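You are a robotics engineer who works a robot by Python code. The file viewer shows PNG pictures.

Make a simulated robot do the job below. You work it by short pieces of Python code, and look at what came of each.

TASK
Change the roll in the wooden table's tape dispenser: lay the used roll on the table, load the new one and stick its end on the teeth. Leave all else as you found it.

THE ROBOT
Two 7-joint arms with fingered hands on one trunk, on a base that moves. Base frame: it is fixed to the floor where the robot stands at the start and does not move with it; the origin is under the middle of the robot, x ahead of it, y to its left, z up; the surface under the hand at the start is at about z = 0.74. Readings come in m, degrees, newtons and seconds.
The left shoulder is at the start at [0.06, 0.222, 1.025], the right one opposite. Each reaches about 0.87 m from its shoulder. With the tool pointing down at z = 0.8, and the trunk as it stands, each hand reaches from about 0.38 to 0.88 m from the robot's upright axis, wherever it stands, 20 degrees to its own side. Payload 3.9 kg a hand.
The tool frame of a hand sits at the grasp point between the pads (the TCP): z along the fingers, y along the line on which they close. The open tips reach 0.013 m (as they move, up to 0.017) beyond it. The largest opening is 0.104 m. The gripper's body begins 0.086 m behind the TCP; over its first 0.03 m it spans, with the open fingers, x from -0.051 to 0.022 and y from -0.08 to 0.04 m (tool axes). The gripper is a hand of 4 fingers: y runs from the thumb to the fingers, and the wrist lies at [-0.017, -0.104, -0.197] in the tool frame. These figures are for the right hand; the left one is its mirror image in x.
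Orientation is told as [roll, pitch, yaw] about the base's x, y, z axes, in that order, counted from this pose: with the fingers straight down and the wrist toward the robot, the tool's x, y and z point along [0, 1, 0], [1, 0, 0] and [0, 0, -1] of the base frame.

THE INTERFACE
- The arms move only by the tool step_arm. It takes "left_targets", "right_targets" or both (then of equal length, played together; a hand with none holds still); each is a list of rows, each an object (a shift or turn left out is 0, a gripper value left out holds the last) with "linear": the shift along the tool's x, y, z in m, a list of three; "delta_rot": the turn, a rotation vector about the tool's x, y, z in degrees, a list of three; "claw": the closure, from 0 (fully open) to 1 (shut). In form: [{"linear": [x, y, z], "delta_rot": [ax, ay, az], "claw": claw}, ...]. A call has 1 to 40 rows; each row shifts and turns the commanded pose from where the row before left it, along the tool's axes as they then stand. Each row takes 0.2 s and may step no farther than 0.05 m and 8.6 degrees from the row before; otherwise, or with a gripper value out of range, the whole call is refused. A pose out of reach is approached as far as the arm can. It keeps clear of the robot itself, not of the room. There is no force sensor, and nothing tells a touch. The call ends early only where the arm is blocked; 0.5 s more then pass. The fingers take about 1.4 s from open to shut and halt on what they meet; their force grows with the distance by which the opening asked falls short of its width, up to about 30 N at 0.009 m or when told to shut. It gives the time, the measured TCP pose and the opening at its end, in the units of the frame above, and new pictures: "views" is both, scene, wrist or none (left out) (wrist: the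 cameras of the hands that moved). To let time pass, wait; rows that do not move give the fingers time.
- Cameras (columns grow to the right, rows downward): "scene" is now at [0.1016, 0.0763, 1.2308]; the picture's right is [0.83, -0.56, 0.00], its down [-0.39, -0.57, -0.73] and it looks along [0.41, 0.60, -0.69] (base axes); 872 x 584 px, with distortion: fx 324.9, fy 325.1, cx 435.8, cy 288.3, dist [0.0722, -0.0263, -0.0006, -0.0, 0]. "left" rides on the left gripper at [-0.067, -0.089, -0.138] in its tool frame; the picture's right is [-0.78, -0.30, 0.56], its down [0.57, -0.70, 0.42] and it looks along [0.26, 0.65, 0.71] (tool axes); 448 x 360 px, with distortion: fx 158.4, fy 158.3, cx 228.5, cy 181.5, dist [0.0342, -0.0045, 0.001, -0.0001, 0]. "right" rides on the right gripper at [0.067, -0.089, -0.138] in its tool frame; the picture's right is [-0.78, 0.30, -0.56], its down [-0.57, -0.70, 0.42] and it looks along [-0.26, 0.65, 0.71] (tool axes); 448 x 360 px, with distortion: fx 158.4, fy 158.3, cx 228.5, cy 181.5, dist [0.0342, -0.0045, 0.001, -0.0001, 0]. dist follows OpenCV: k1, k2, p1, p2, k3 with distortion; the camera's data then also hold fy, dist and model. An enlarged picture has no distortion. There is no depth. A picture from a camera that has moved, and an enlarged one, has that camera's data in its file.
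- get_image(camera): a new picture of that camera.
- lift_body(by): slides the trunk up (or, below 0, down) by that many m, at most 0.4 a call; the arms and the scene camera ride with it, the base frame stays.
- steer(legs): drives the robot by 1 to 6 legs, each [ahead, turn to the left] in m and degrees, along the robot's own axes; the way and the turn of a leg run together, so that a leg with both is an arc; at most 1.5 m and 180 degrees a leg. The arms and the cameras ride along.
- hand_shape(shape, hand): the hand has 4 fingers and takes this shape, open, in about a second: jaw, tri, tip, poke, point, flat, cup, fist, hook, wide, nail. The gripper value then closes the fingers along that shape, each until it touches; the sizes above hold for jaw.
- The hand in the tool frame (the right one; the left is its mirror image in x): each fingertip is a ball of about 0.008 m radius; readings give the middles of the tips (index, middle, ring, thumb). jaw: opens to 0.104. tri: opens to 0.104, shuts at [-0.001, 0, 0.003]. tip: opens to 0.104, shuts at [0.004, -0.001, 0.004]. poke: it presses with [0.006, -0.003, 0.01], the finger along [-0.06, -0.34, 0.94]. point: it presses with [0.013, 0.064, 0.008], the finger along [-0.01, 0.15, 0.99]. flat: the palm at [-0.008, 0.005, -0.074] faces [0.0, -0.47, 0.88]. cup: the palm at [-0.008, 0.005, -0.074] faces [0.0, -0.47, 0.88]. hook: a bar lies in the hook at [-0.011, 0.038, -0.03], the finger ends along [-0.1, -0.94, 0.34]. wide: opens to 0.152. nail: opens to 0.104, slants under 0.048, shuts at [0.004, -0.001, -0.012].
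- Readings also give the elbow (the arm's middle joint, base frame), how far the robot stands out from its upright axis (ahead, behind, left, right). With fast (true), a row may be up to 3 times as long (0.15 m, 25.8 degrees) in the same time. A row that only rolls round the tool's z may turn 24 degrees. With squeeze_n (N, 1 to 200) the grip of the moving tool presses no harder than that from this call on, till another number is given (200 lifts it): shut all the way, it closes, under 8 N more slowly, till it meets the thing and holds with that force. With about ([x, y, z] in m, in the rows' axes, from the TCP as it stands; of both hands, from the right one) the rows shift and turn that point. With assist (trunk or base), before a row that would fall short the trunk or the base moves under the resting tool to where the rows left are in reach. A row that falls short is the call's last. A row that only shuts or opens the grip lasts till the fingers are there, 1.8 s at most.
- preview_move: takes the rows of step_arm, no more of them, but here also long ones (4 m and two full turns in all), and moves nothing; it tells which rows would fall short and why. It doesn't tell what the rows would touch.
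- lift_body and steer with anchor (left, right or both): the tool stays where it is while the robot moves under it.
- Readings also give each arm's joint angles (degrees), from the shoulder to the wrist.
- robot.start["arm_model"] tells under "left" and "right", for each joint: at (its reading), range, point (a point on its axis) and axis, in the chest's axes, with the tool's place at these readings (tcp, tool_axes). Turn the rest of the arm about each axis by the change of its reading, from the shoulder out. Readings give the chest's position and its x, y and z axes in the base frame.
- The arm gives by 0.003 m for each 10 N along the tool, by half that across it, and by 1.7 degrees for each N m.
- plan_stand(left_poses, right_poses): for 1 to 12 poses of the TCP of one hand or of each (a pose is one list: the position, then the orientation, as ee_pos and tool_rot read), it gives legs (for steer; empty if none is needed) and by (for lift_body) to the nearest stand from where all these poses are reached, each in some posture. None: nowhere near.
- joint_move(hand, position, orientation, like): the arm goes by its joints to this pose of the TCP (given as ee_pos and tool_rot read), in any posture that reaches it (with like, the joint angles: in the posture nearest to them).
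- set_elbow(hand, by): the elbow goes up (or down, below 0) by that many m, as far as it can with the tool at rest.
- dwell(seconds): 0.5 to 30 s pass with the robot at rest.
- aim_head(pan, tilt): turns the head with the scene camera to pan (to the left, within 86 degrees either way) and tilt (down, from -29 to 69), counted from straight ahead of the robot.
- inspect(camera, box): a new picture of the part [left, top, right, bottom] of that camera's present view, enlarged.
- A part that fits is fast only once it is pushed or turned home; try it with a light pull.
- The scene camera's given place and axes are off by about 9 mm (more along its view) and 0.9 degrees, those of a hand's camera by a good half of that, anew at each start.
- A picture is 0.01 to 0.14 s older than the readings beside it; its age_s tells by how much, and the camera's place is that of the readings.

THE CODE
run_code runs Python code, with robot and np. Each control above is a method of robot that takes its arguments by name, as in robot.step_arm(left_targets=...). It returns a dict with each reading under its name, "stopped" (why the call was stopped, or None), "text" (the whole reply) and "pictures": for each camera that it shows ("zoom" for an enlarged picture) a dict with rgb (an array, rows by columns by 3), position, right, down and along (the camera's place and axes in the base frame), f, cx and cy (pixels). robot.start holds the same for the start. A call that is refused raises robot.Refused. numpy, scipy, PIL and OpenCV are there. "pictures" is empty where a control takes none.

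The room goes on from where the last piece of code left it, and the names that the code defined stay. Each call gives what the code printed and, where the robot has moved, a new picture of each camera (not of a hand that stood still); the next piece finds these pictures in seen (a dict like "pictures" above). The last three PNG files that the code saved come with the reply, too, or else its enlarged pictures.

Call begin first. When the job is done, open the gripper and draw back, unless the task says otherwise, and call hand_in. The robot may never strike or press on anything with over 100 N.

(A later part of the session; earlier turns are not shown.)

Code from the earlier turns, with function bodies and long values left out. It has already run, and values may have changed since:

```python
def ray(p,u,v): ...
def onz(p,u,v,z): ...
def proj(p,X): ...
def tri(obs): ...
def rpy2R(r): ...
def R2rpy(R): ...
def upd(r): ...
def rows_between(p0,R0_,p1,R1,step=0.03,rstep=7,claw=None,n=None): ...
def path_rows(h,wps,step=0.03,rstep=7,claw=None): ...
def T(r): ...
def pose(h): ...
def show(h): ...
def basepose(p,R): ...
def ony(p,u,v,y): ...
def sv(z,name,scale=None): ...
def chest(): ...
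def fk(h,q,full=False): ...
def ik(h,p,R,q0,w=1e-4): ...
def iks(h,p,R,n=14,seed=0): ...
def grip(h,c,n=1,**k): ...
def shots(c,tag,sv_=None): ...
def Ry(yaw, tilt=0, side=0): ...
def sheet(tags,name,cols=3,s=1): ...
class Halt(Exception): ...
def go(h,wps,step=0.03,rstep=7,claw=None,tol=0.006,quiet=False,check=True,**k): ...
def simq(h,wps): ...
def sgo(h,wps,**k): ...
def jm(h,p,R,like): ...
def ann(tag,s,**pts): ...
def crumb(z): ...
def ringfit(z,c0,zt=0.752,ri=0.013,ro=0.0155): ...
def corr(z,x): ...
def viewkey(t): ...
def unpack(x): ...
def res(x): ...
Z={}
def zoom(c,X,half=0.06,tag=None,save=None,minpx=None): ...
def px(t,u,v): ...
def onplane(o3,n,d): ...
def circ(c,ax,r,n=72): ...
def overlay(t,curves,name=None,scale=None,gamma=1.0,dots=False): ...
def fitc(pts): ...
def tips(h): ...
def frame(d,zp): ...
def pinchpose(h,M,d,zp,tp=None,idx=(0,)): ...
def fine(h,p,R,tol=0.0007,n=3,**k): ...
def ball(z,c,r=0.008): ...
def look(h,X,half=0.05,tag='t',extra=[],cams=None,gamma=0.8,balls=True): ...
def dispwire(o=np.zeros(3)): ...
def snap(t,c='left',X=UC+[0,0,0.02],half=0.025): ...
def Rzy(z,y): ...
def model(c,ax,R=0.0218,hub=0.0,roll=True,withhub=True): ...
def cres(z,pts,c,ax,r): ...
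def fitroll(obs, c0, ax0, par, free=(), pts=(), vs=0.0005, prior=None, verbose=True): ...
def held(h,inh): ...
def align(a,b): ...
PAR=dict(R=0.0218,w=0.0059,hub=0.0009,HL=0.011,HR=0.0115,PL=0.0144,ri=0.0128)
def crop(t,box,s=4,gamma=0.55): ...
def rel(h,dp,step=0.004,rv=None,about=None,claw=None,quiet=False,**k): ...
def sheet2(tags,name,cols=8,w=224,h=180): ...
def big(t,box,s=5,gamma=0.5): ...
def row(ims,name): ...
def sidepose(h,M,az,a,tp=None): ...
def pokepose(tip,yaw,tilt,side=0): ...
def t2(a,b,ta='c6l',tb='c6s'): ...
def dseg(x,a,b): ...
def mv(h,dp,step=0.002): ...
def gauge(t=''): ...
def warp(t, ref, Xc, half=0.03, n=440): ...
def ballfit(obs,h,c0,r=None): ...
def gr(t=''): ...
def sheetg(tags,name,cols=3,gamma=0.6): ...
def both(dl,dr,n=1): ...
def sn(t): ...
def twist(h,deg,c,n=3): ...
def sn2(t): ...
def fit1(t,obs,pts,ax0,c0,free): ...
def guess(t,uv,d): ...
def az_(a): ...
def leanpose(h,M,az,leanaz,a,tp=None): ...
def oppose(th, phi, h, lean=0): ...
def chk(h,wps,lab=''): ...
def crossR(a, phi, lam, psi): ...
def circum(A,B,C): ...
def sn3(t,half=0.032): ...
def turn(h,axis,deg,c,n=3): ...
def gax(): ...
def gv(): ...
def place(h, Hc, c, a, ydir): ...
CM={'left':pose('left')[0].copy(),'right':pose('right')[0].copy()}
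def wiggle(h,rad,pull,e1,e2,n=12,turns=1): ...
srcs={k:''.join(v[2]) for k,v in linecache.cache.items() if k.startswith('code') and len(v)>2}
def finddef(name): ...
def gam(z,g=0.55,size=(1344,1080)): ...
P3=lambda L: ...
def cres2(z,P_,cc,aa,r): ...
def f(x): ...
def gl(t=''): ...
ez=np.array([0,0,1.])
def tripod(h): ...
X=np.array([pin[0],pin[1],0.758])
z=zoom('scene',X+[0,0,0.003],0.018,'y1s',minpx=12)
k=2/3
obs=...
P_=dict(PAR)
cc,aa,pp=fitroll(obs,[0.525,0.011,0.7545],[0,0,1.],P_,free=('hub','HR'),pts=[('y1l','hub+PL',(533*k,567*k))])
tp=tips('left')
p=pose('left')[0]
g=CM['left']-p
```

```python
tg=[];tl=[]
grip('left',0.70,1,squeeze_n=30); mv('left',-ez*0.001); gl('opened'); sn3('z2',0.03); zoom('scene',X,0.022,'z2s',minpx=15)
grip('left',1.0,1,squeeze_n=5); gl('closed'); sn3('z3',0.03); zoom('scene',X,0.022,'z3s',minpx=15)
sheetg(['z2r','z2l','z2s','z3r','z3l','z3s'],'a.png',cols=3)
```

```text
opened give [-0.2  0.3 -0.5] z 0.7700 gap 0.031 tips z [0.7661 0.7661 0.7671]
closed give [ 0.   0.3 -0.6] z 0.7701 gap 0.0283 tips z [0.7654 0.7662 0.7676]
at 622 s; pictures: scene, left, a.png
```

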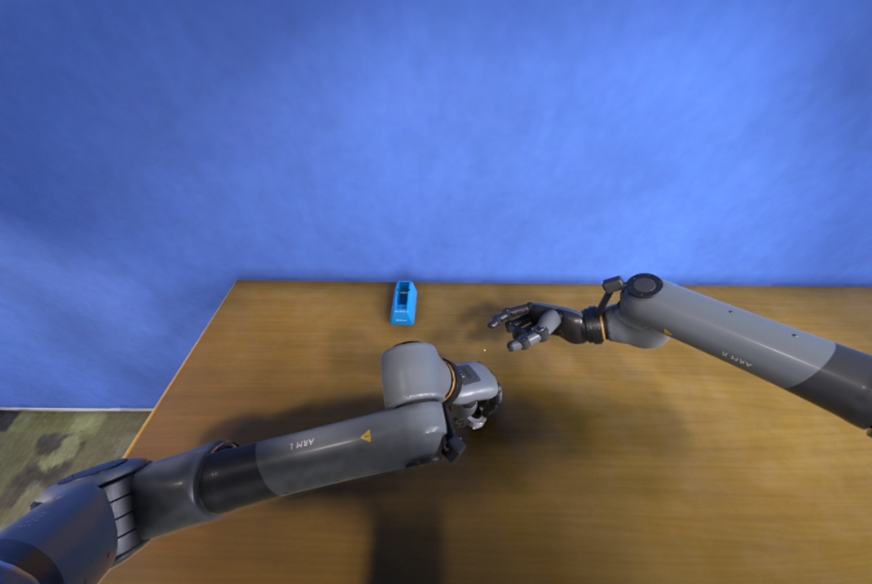

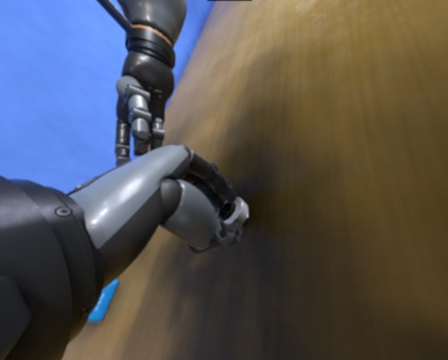

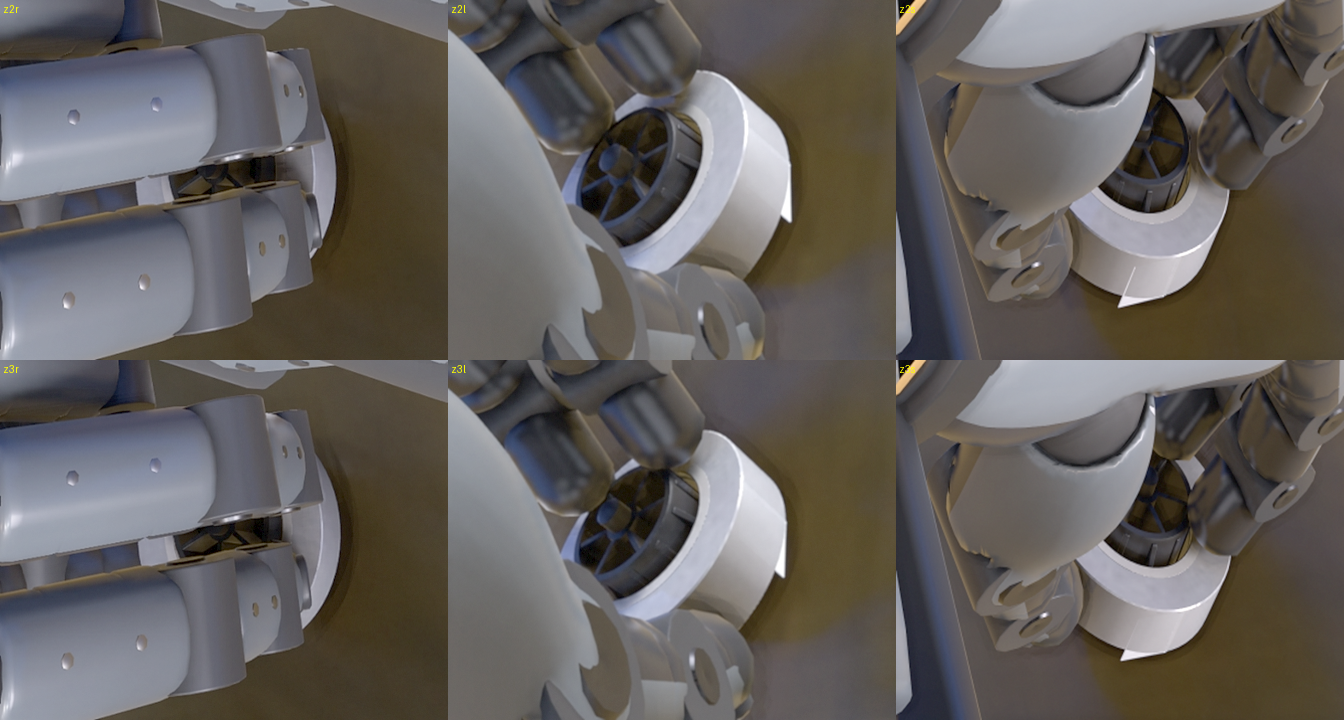

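```python
grip('left',0.62,1,squeeze_n=30); rel('left',[0,0,0.03],step=0.006)
X=np.array([0.533,0.008,0.755])
z=zoom('scene',X,0.03,'s3s',minpx=18); overlay(z,[],'a.png',gamma=0.6)
z=zoom('right',X,0.036,'s3r'); overlay(z,[],'b.png',gamma=0.6)
z=zoom('left',X,0.036,'s3l'); overlay(z,[],'c.png',gamma=0.6)
```

```text
left pos [0.5228 0.0108 0.7998] rpy [ -1.3   0.4 -56.7] gap 0.0394 q [29.8, 33.7, -63.0, 129.4, 27.5, -71.9, 28.0] elbow [0.3714 0.4304 0.9113] t 625.1
at 625 s; pictures: scene, left, a.png, b.png, c.png
```

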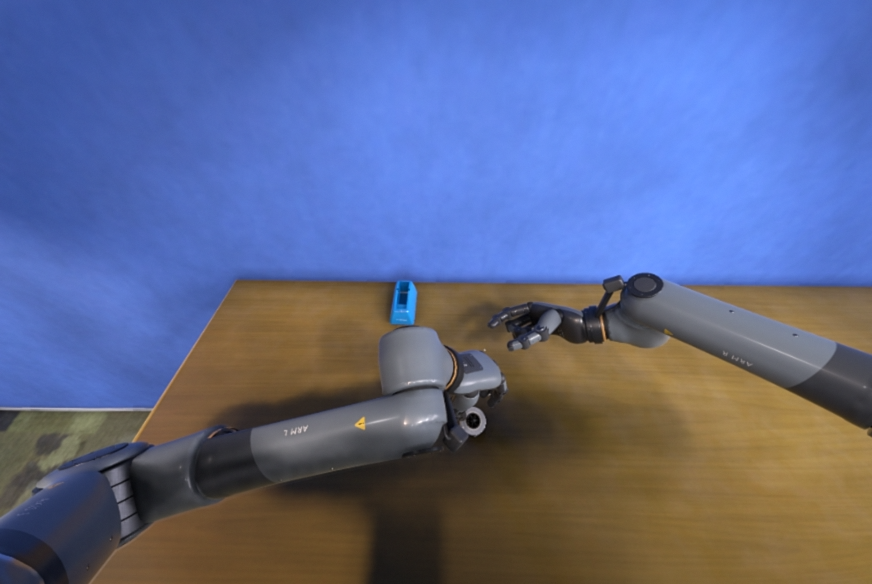

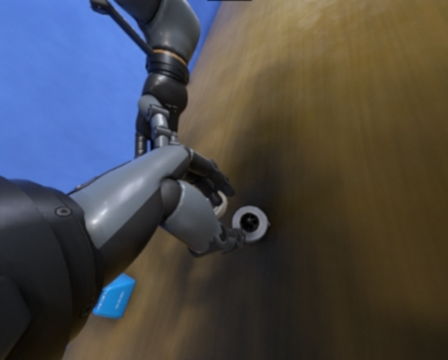

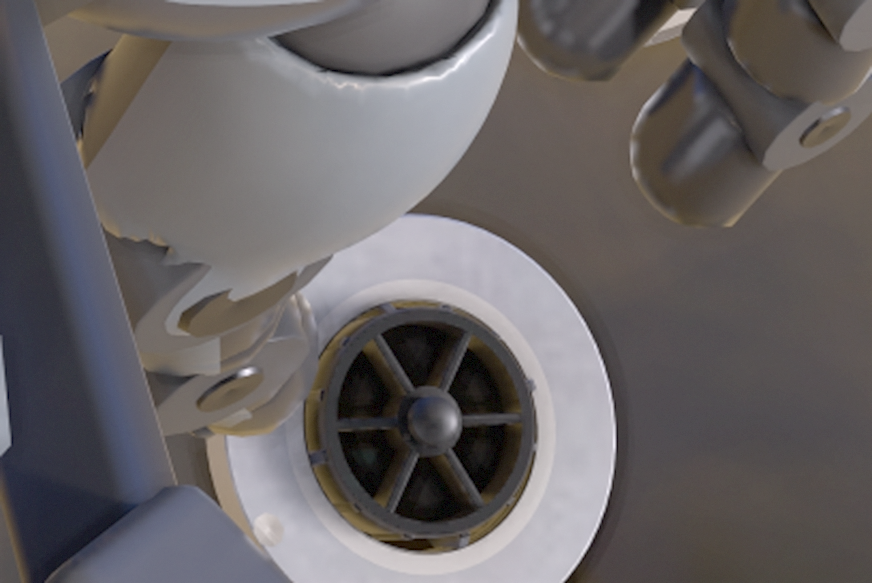

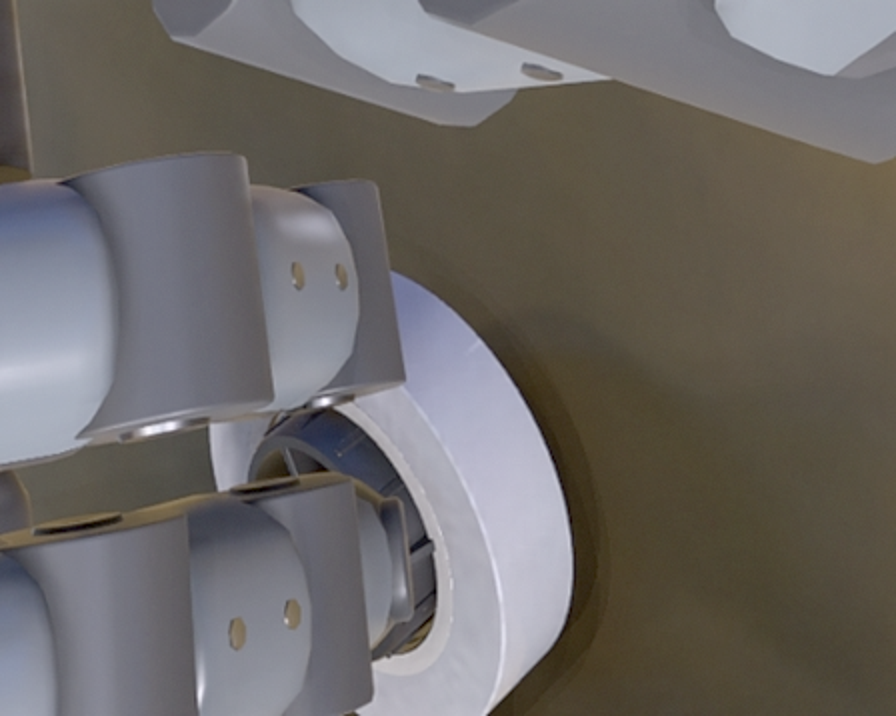

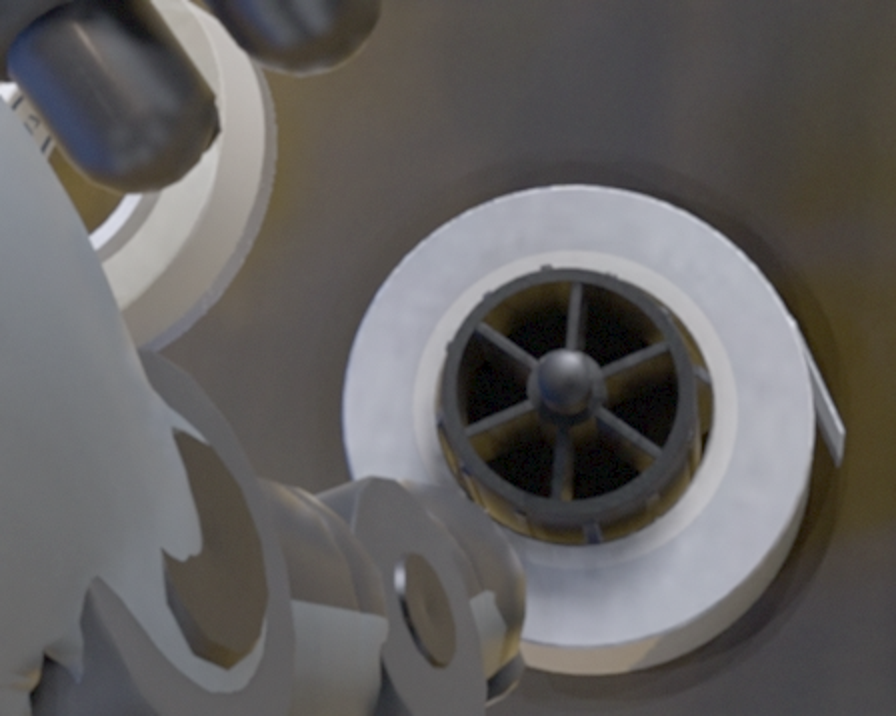

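```python
obs=[('s3l','w','R',[(343,410),(358,335),(405,262),(480,205),(580,184),(680,208),(760,275),(805,355),(813,440),(795,520),(735,595),(640,640),(560,647)]),
('s3l','-w','R',[(795,540),(740,620),(650,668),(570,673)]),
('s3l','hub+HL','HR',[(441,390),(460,325),(510,280),(570,268),(640,285),(685,335),(699,400),(680,470),(630,515),(565,528),(500,505),(455,450)]),
('s3s','w','R',[(420,213),(490,232),(555,280),(600,350),(617,440),(605,510),(570,578),(228,470),(255,540)]),
('s3s','hub+HL','HR',[(325,420),(340,360),(380,318),(430,308),(490,328),(528,380),(535,435),(512,495),(470,528),(420,535),(365,510),(333,465)]),
('s3r','-w','R',[(400,273),(460,315),(520,400),(560,490),(574,570),(560,635)]),
('s3r','w','R',[(405,392),(455,470),(490,560),(502,640),(497,695),(210,430),(217,480)])]
P_=dict(PAR); P_['hub']=0.0009; P_['HR']=0.0113
cc,aa,pp=fitroll(obs,[0.519,0.011,0.7545],[-0.37,-0.04,0.93],P_,free=('hub',),pts=[('s3l','hub+PL',(565,378)),('s3s','hub+PL',(434,419))])
print(np.degrees(np.arccos(aa[2])),'pin bottom',cc+(pp['hub']-0.0144)*aa,'rim low',cc[2]-0.006*aa[2]-0.0222*np.hypot(aa[0],aa[1]))
cU,aU=cc,aa
grip('left',0.715,1); cf,nf,rf=tripod('left'); print(cf,nf,rf)
HP=(np.array([0.0006,0.0010,0.0108]),np.array([-0.0204,-0.0049,-0.9998]))
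p1,R1=place('left',HP,cU+0.006*aU+0.007*aU,aU,az_(-62))
go('left',[(p1+0.02*aU,R1),(p1,R1)],step=0.01); fine('left',p1,R1)
X=cU+0.008*aU
z=zoom('left',X,0.032,'c0l'); overlay(z,model(cU,aU,0.0222,0.0009)+[(ball(z,t),(255,255,0)) for t in tips('left')[[0,1,3]]],'a.png',gamma=0.6)
z=zoom('right',X,0.036,'c0r'); overlay(z,model(cU,aU,0.0222,0.0009)+[(ball(z,t),(255,255,0)) for t in tips('left')[[0,1,3]]],'b.png',gamma=0.6)
```

```text
c [0.5181 0.0126 0.7563] ax [-0.3477 -0.0636  0.9355] {'hub': np.float64(1.05)} rms 2.8 sd [0.33 0.36 0.61 0.29 0.32 0.37] {'s3l': array([ 0.2, -0.2, -1.9]), 's3r': array([ 0. , -0.4,  0.4]), 's3s': array([-0.3,  0.7,  0.6])}
20.698137548245345 pin bottom [0.5228 0.0135 0.7438] rim low 0.7428344683774966
[-0.0011  0.0024  0.0105] [-0.0315  0.0201 -0.9993] 0.022144049040688136
left pos [0.5106 0.0132 0.7774] rpy [ 18.8  -5.5 -63.8] gap 0.0295 q [26.4, 35.5, -76.6, 130.2, -2.1, -67.0, 26.1] elbow [0.3482 0.4394 0.904 ] t 627.6
left pos [0.5103 0.012  0.777 ] rpy [ 18.7  -5.5 -63.8] gap 0.0295 q [26.5, 35.1, -76.6, 129.9, -2.0, -67.1, 26.1] elbow [0.35   0.4358 0.9018] t 629.7
at 630 s; pictures: scene, left, a.png, b.png
```

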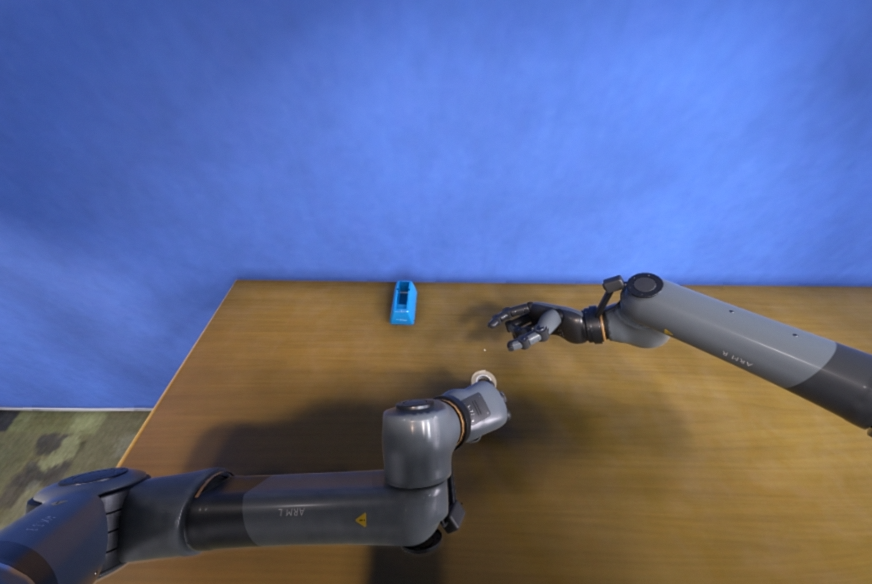

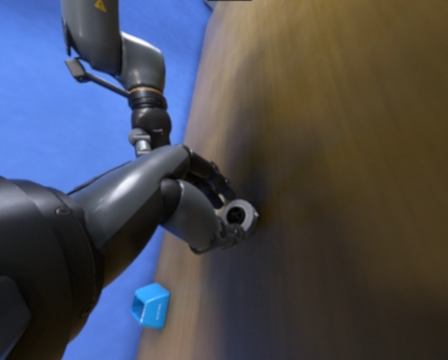

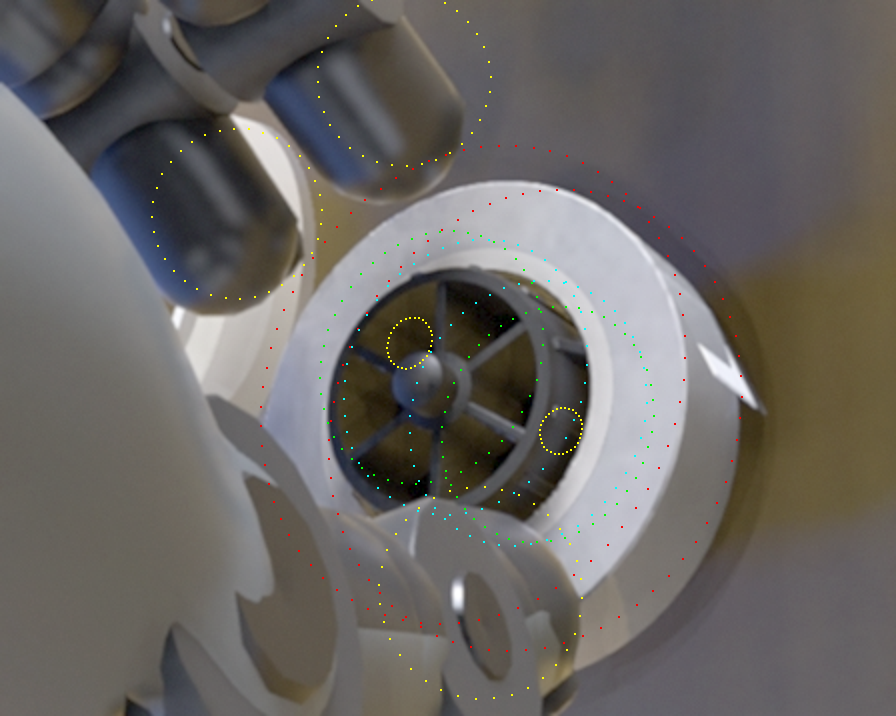

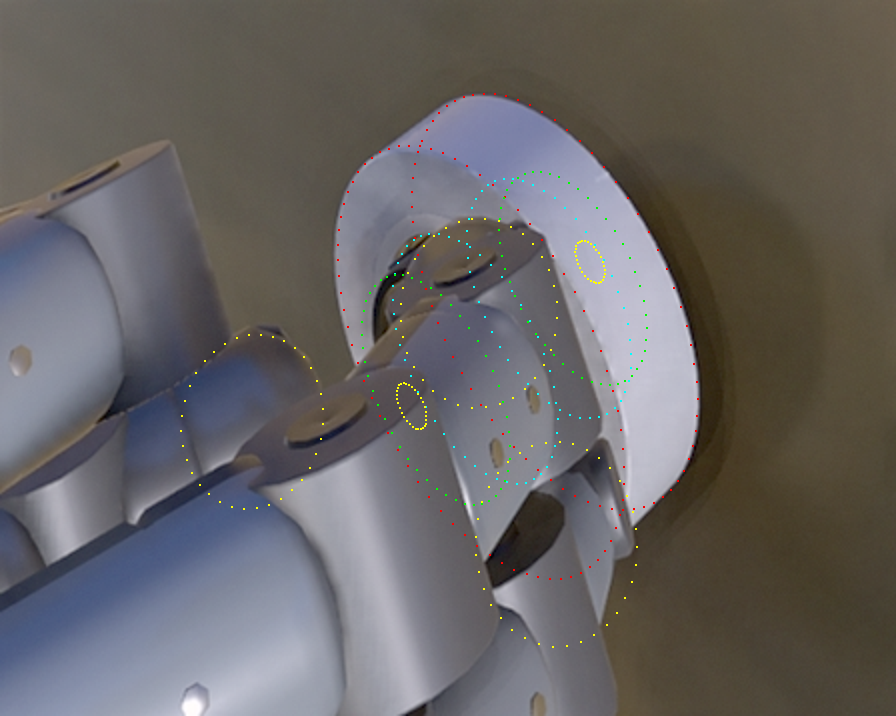

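```python
obs=[('c0l','w','R',[(265,410),(295,335),(345,258),(420,200),(510,180),(590,200),(650,260),(683,340),(685,420),(660,500),(620,565),(585,595)]),
('c0l','-w','R',[(738,440),(725,510),(690,585),(630,645),(585,668)]),
('c0l','w','ri',[(490,268),(545,285),(580,330),(591,390),(578,455),(540,510)]),
('c0l','hub+HL','HR',[(329,410),(345,345),(390,290),(450,269),(510,288),(545,340),(550,400),(528,465),(485,502),(350,480)])]
c2,a2,pp=fitroll(obs,cU,aU,P_,free=('hub',),pts=[('c0l','hub+PL',(418,378))],vs=0.00001)
p,R=Z['c0l']['L']; tt=np.array(Z['c0l']['tipsL']); print(tt)
bi,_=ballfit([('c0l',[(464,120),(455,160),(425,192),(385,203),(345,192),(315,165)])],'left',np.array([-0.0088,0.0225,0.0038]),r=7.6)
bm,_=ballfit([('c0l',[(300,250),(285,285),(255,307),(215,315),(175,303),(145,270)])],'left',np.array([0.011,0.0225,0.0035]),r=7.6)
bt,_=ballfit([('c0l',[(530,530),(560,560),(578,600),(578,640)])],'left',np.array([0.0,-0.0230,0.0028]),r=8.4)
print('roll in tool',R.T@(c2-p),R.T@a2)
for b in (bi,bm,bt):
    w_=p+R@b-c2; print('r %.1f h %.1f'%(np.linalg.norm(w_-a2*(w_@a2))*1e3,(w_@a2)*1e3), np.round(R.T@(w_-a2*(w_@a2))*1e3,1))
```

```text
c [0.5198 0.0152 0.7547] ax [-0.3574 -0.0765  0.9308] {'hub': np.float64(-0.07)} rms 1.82 sd [0.4  0.15 0.36 0.33 0.39 0.18] {'c0l': array([ 0.,  0., -0.])}
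[[-0.0101  0.0229  0.0037]
 [ 0.0108  0.0214  0.0041]
 [ 0.0301 -0.0062 -0.054 ]
 [-0.0001 -0.0243  0.003 ]]
ball [-6.21 21.32  4.94] r 7.5 sd [0.84 1.43 2.05 1.  ] rms 0.41
ball [12.5  19.56  2.84] r 7.5 sd [1.09 1.39 1.98 1.  ] rms 0.5
ball [  1.65 -25.82   3.56] r 7.5 sd [1.01 1.18 2.56 1.  ] rms 0.43
roll in tool [ 0.0022 -0.0007  0.0244] [-0.036   0.0004 -0.9994]
r 23.4 h 19.7 [-7.7 22.1  0.3]
r 23.1 h 21.2 [11.  20.3 -0.4]
r 25.1 h 20.8 [  0.1 -25.1  -0. ]
at 630 s; pictures: none, as the robot has not moved
```

```python
aU=a2/np.linalg.norm(a2); tg=[];tl=[]
rel('left',-aU*0.005+R[:,1]*0.0005,step=0.002); CM['left']=pose('left')[0].copy(); X=cU+0.004*aU
mv('left',-aU*0.002); gl(); sn3('c1',0.032)
mv('left',-aU*0.002); gl(); sn3('c2',0.032)
grip('left',1.0,1,squeeze_n=6); gl('closed'); sn3('c3',0.032)
sheetg(tg+tl,'a.png',cols=3)
```

```text
left pos [0.5123 0.0118 0.7728] rpy [ 18.7  -5.5 -63.8] gap 0.0295 q [26.4, 35.1, -76.7, 129.1, -2.2, -66.3, 26.1] elbow [0.3491 0.4375 0.9033] t 630.4
 give [-0.6  0.7 -0.5] z 0.7714 gap 0.0295 tips z [0.7669 0.773  0.7662]
 give [-0.1  2.4 -1.9] z 0.7710 gap 0.0297 tips z [0.7665 0.774  0.7658]
closed give [ 0.3  2.7 -2.2] z 0.7713 gap 0.0194 tips z [0.7671 0.7716 0.7661]
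at 632 s; pictures: scene, left, a.png
```

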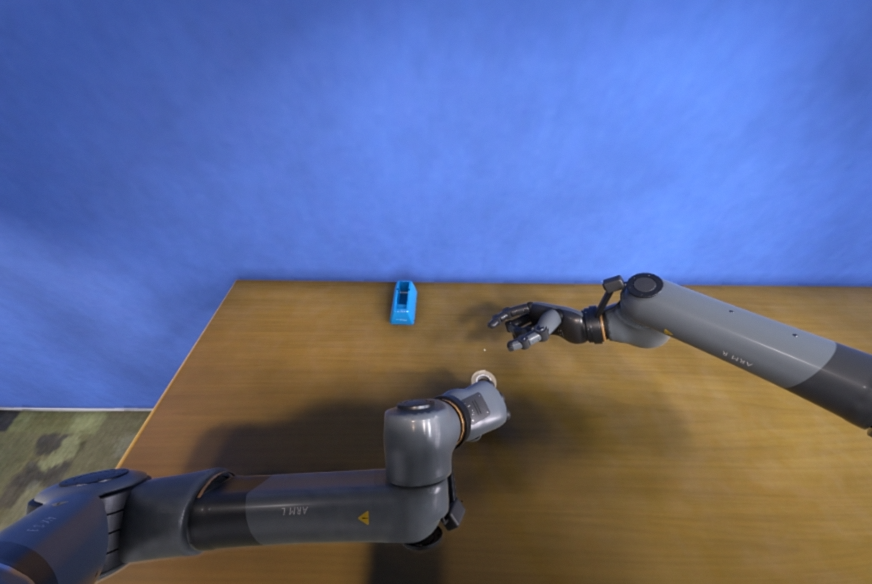

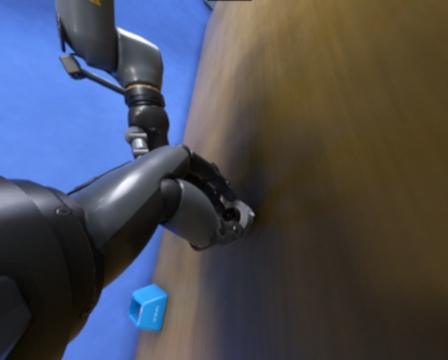

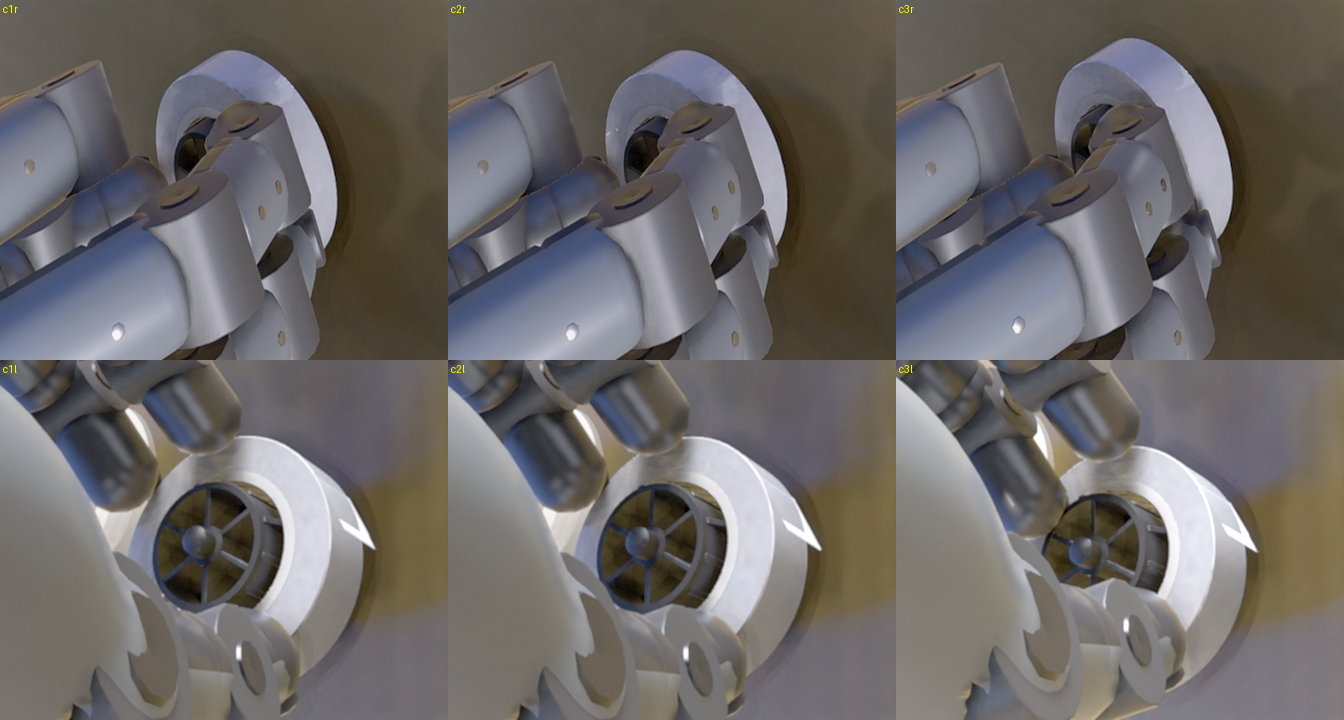

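```python
mv('left',aU*0.003); grip('left',0.715,1,squeeze_n=30); gl()
z=zoom('left',X,0.032,'c4l'); overlay(z,[],'a.png',gamma=0.6)
z=zoom('right',X,0.036,'c4r'); overlay(z,[],'b.png',gamma=0.6)
print(robot.start['text'][:600])
```

```text
 give [-0.2  1.6 -0.9] z 0.7728 gap 0.0295 tips z [0.7684 0.7744 0.7675]
time_s: 0.0
left_ee_pos: [0.3259, 0.4872, 0.9322]
left_tool_rot: [0.0, 0.0, 0.0]
left_finger_gap: 0.1038
left_shape: jaw
left_fingertips: [[-0.0117, 0.0587, 0.0028], [0.0109, 0.0598, 0.0038], [0.0349, 0.0596, 0.0001], [-0.0003, -0.0598, 0.0006]]
left_joint angles: [-30.3, 52.8, 65.0, 137.8, 83.3, -95.7, 8.2]
left_elbow: [-0.0428, 0.4616, 0.8951]
right_ee_pos: [0.6098, 0.0635, 0.9486]
right_tool_rot: [0.0, 0.0, 0.0]
right_finger_gap: 0.1035
right_shape: jaw
right_fingertips: [[0.012, 0.0588, 0.0018], [-0.0108, 0.0595, 0.0041], [-0.0351, 0.0592, 0.0003], [-0.0004, -0.0599, 0.0001]]
right_joint a
at 634 s; pictures: scene, left, a.png, b.png
```

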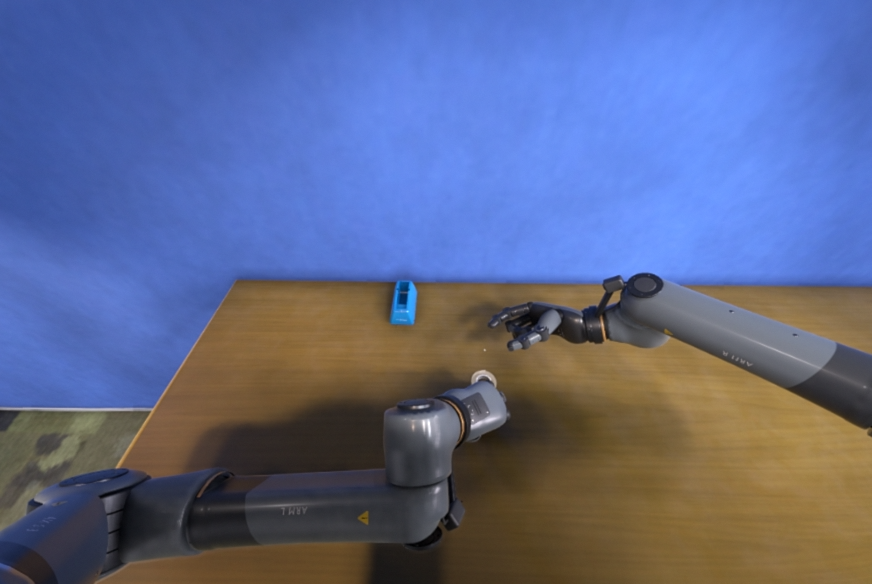

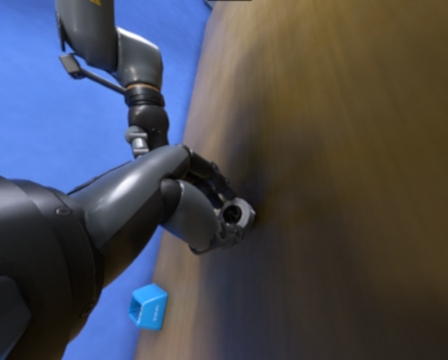

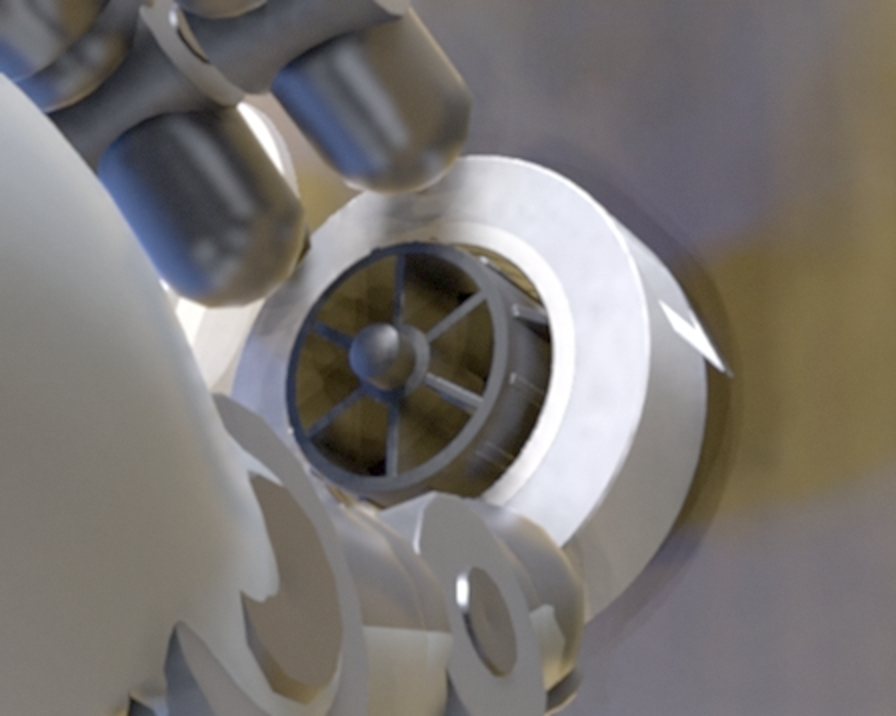

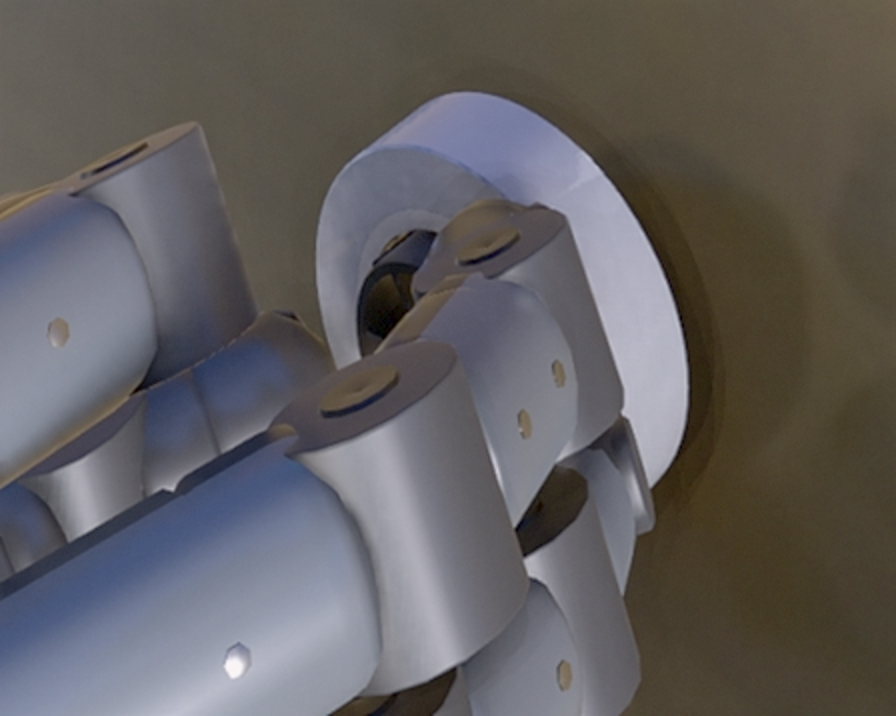

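```python
obs=[('c4l','w','R',[(233,385),(258,315),(320,228),(360,192),(470,154),(540,165),(600,205),(640,275),(650,350),(635,435),(600,500),(565,543)]),
('c4l','-w','R',[(706,390),(695,460),(660,545),(600,612)]),
('c4l','w','ri',[(460,246),(510,260),(542,300),(552,360),(540,420),(510,468),(482,495)]),
('c4l','hub+HL','HR',[(286,385),(302,320),(350,262),(415,242),(470,258),(503,310),(510,365),(490,430),(445,478),(380,492),(325,475),(295,435)])]
c2,a2,pp=fitroll(obs,cU,aU,P_,free=('hub',),pts=[('c4l','hub+PL',(376,352))],vs=0.00001)
p,R=Z['c4l']['L']
print('roll in tool',R.T@(c2-p),R.T@a2)
def relb(c2,a2,p,R):
    for b in (bi,bm,bt):
        w_=p+R@b-c2; print('r %.1f h %.1f'%(np.linalg.norm(w_-a2*(w_@a2))*1e3,(w_@a2)*1e3), np.round(R.T@(w_-a2*(w_@a2))*1e3,1))
relb(c2,a2,p,R)
overlay('c4l',model(c2,a2,0.0222,pp['hub'])+[(circ(p+R@b,p+R@b-Z['c4l']['position'],r_,36),(255,255,0)) for b,r_ in((bi,0.0076),(bm,0.0076),(bt,0.0084))],'a.png',gamma=0.6)
```

```text
c [0.5221 0.0137 0.7545] ax [-0.3405 -0.0957  0.9353] {'hub': np.float64(0.08)} rms 2.37 sd [0.53 0.22 0.45 0.39 0.38 0.19] {'c4l': array([ 0.,  0., -0.])}
roll in tool [ 0.0034 -0.0007  0.0205] [-0.0289  0.0238 -0.9993]
r 23.5 h 16.4 [-9.2 21.6  0.8]
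r 22.0 h 17.9 [ 9.6 19.8  0.2]
r 25.6 h 16.4 [ -1.3 -25.5  -0.6]
at 634 s; pictures: a.png
```

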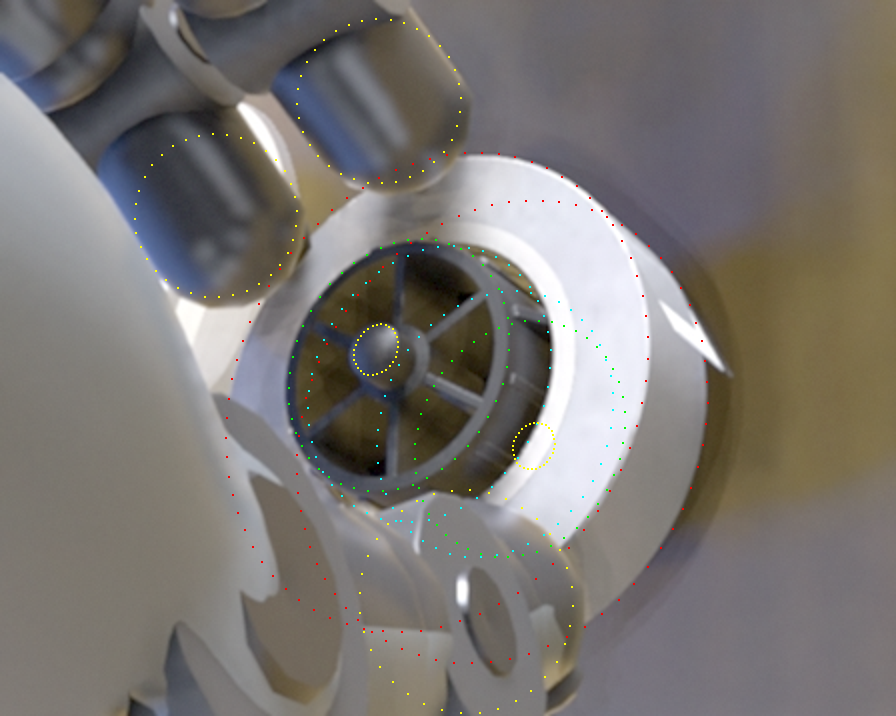

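```python
aU=a2/np.linalg.norm(a2); tg=[];tl=[]
CM['left']=pose('left')[0].copy()
mv('left',R[:,0]*0.0012+R[:,1]*0.0012)
rv=np.cross(aU,ez); top=c2+0.006*aU
turn('left',rv,5,top,n=2); gl()
X=top.copy()
for i in range(3):
    mv('left',-aU*0.0018); gl(); sn3('d%d'%i,0.032)
sheetg(tg+tl,'a.png',cols=3)
```

```text
give [-0.4 -1.3  1. ] z 0.7729 gap 0.0295 tips z [0.7687 0.7734 0.7679]
 give [-0.5 -1.4  0.6] z 0.7716 gap 0.0295 tips z [0.7674 0.7725 0.7666]
 give [0.1 0.1 1.2] z 0.7693 gap 0.0299 tips z [0.7652 0.7702 0.7643]
 give [ 0.  -0.5  0.2] z 0.7686 gap 0.0296 tips z [0.7645 0.7695 0.7636]
at 638 s; pictures: scene, left, a.png
```

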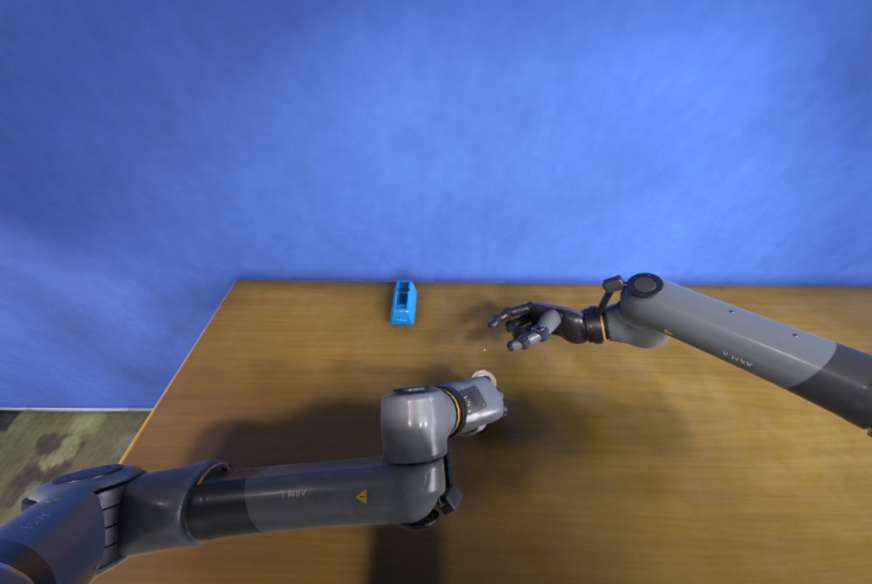

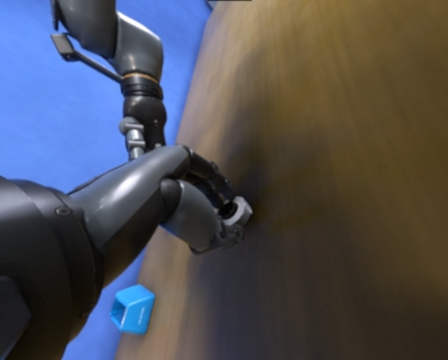

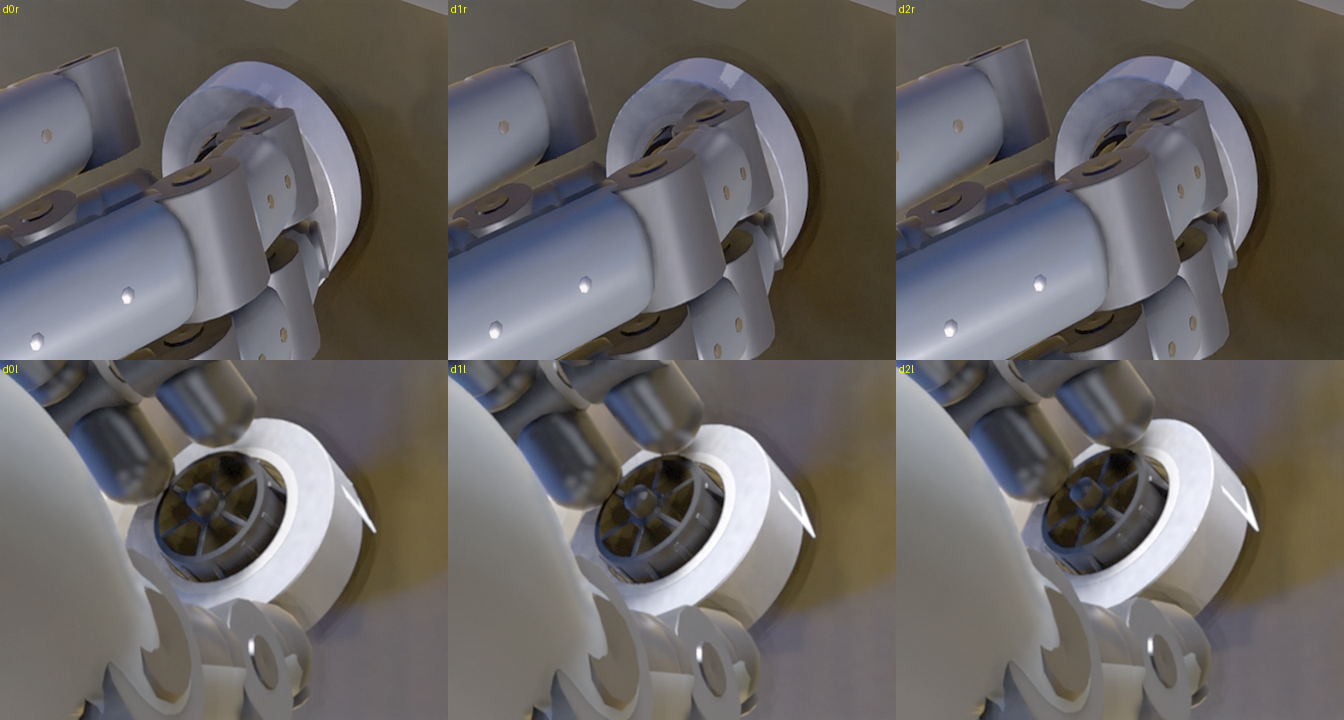

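```python
rel('left',aU*0.022+ez*0.006,step=0.005); grip('left',0.5,1,squeeze_n=20)
X=np.array([0.522,0.01,0.755])
z=zoom('right',X,0.036,'s4r'); overlay(z,[],'b.png',gamma=0.6)
z=zoom('left',X,0.036,'s4l'); overlay(z,[],'c.png',gamma=0.6)
```

```text
left pos [0.5082 0.0094 0.7941] rpy [ 13.9  -4.7 -63.3] gap 0.0296 q [28.6, 35.4, -73.7, 132.3, 6.3, -68.9, 26.2] elbow [0.3619 0.4357 0.9119] t 639.2
at 640 s; pictures: scene, left, b.png, c.png
```

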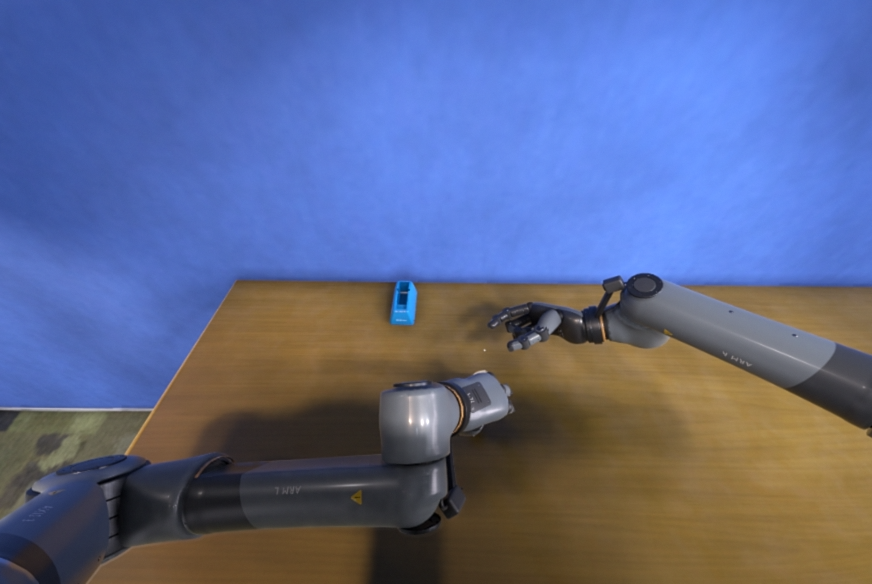

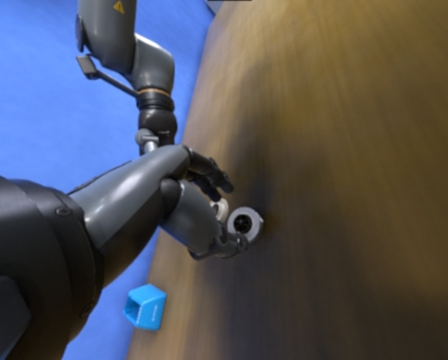

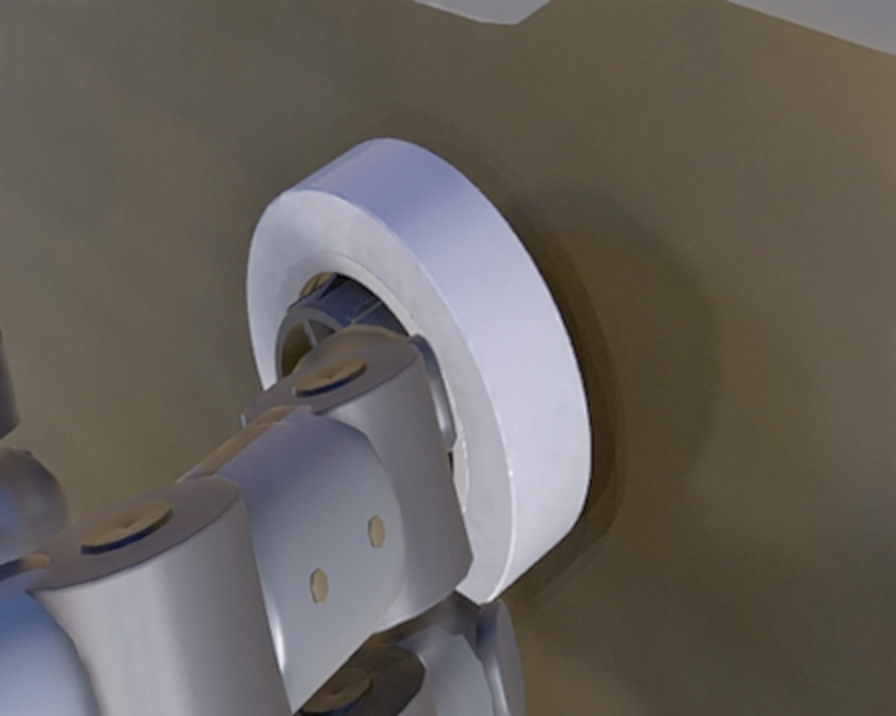

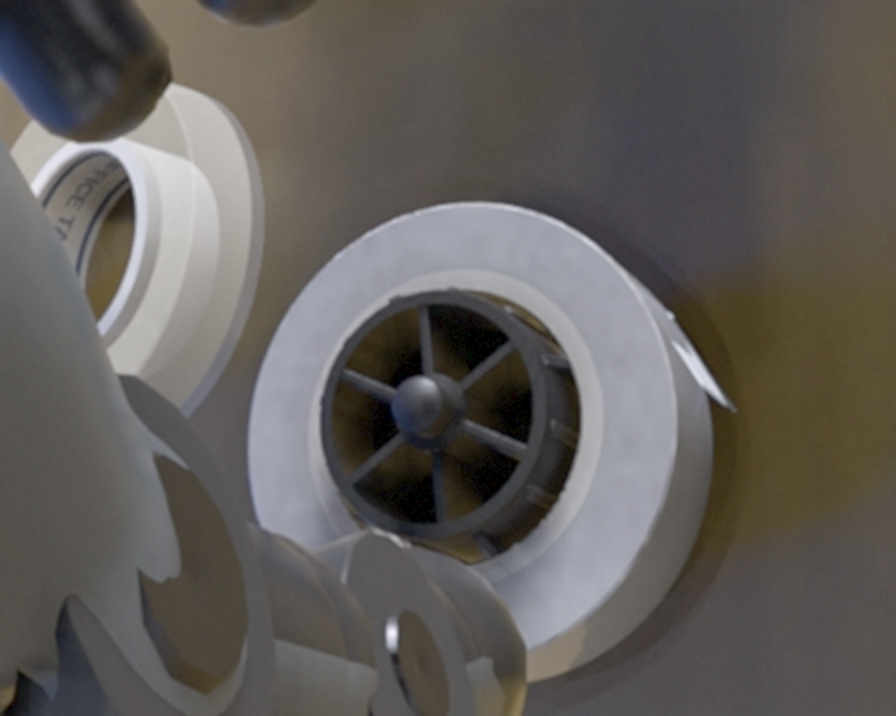

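```python
obs=[('s4l','w','R',[(248,450),(262,360),(310,280),(380,222),(475,201),(560,222),(630,280),(668,360),(677,440),(660,520),(610,595),(540,645),(256,515)]),
('s4l','-w','R',[(711,450),(700,510),(660,595),(590,660),(535,681)]),
('s4l','hub+HL','HR',[(321,420),(338,355),(385,305),(445,290),(505,308),(540,355),(548,415),(527,480),(475,525),(420,540),(360,515),(330,470)]),
('s4r','w','R',[(247,285),(255,232),(300,189),(360,207),(430,280),(485,380),(512,480),(510,560),(495,598),(262,385)]),
('s4r','-w','R',[(385,138),(450,165),(520,245),(570,345),(591,440),(582,510)])]
cc,aa,pp=fitroll(obs,[0.521,0.012,0.7545],[-0.37,-0.04,0.93],P_,free=('hub',),pts=[('s4l','hub+PL',(418,405))])
cU,aU=cc,aa; print('rim low',cc[2]-0.006*aa[2]-0.0222*np.hypot(aa[0],aa[1]))
HC0=(np.array([0.0010,0.0,0.0038]),np.array([0.0,0.0,-1.0]))
p1,R1=place('left',HC0,cU+0.0005*aU,aU,az_(-68))
go('left',[(p1+0.02*aU,R1),(p1+0.004*aU,R1)],step=0.006); fine('left',p1,R1,step=0.002)
X=cU+0.002*aU
z=zoom('left',X,0.045,'c5l'); overlay(z,model(cU,aU,0.0222,0.0009)+[(ball(z,t),(255,255,0)) for t in tips('left')[[0,1,3]]],'a.png',gamma=0.6)
z=zoom('right',X,0.045,'c5r'); overlay(z,model(cU,aU,0.0222,0.0009)+[(ball(z,t),(255,255,0)) for t in tips('left')[[0,1,3]]],'b.png',gamma=0.6); print(tips('left'))
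```

```text
c [0.5194 0.017  0.7551] ax [-0.3794 -0.0154  0.9251] {'hub': np.float64(0.13)} rms 1.42 sd [0.42 0.49 0.5  0.24 0.27 0.24] {'s4l': array([ 0.3,  0.6, -0.4]), 's4r': array([-0.3, -0.6,  0.4])}
rim low 0.7411276196715303
left pos [0.5165 0.0156 0.762 ] rpy [ 21.1  -6.9 -70.5] gap 0.0506 q [26.4, 39.1, -77.5, 128.4, -2.1, -57.6, 21.8] elbow [0.3447 0.4538 0.9124] t 641.8
left pos [0.5168 0.0168 0.7586] rpy [ 21.3  -6.4 -70.5] gap 0.0502 q [26.4, 39.0, -77.6, 127.9, -2.1, -57.6, 21.5] elbow [0.3453 0.4558 0.9142] t 643.7
[[ 0.5207 -0.018   0.7548]
 [ 0.539  -0.011   0.7626]
 [ 0.52    0.0327  0.8184]
 [ 0.5064  0.0486  0.7522]]
at 644 s; pictures: scene, left, a.png, b.png
```

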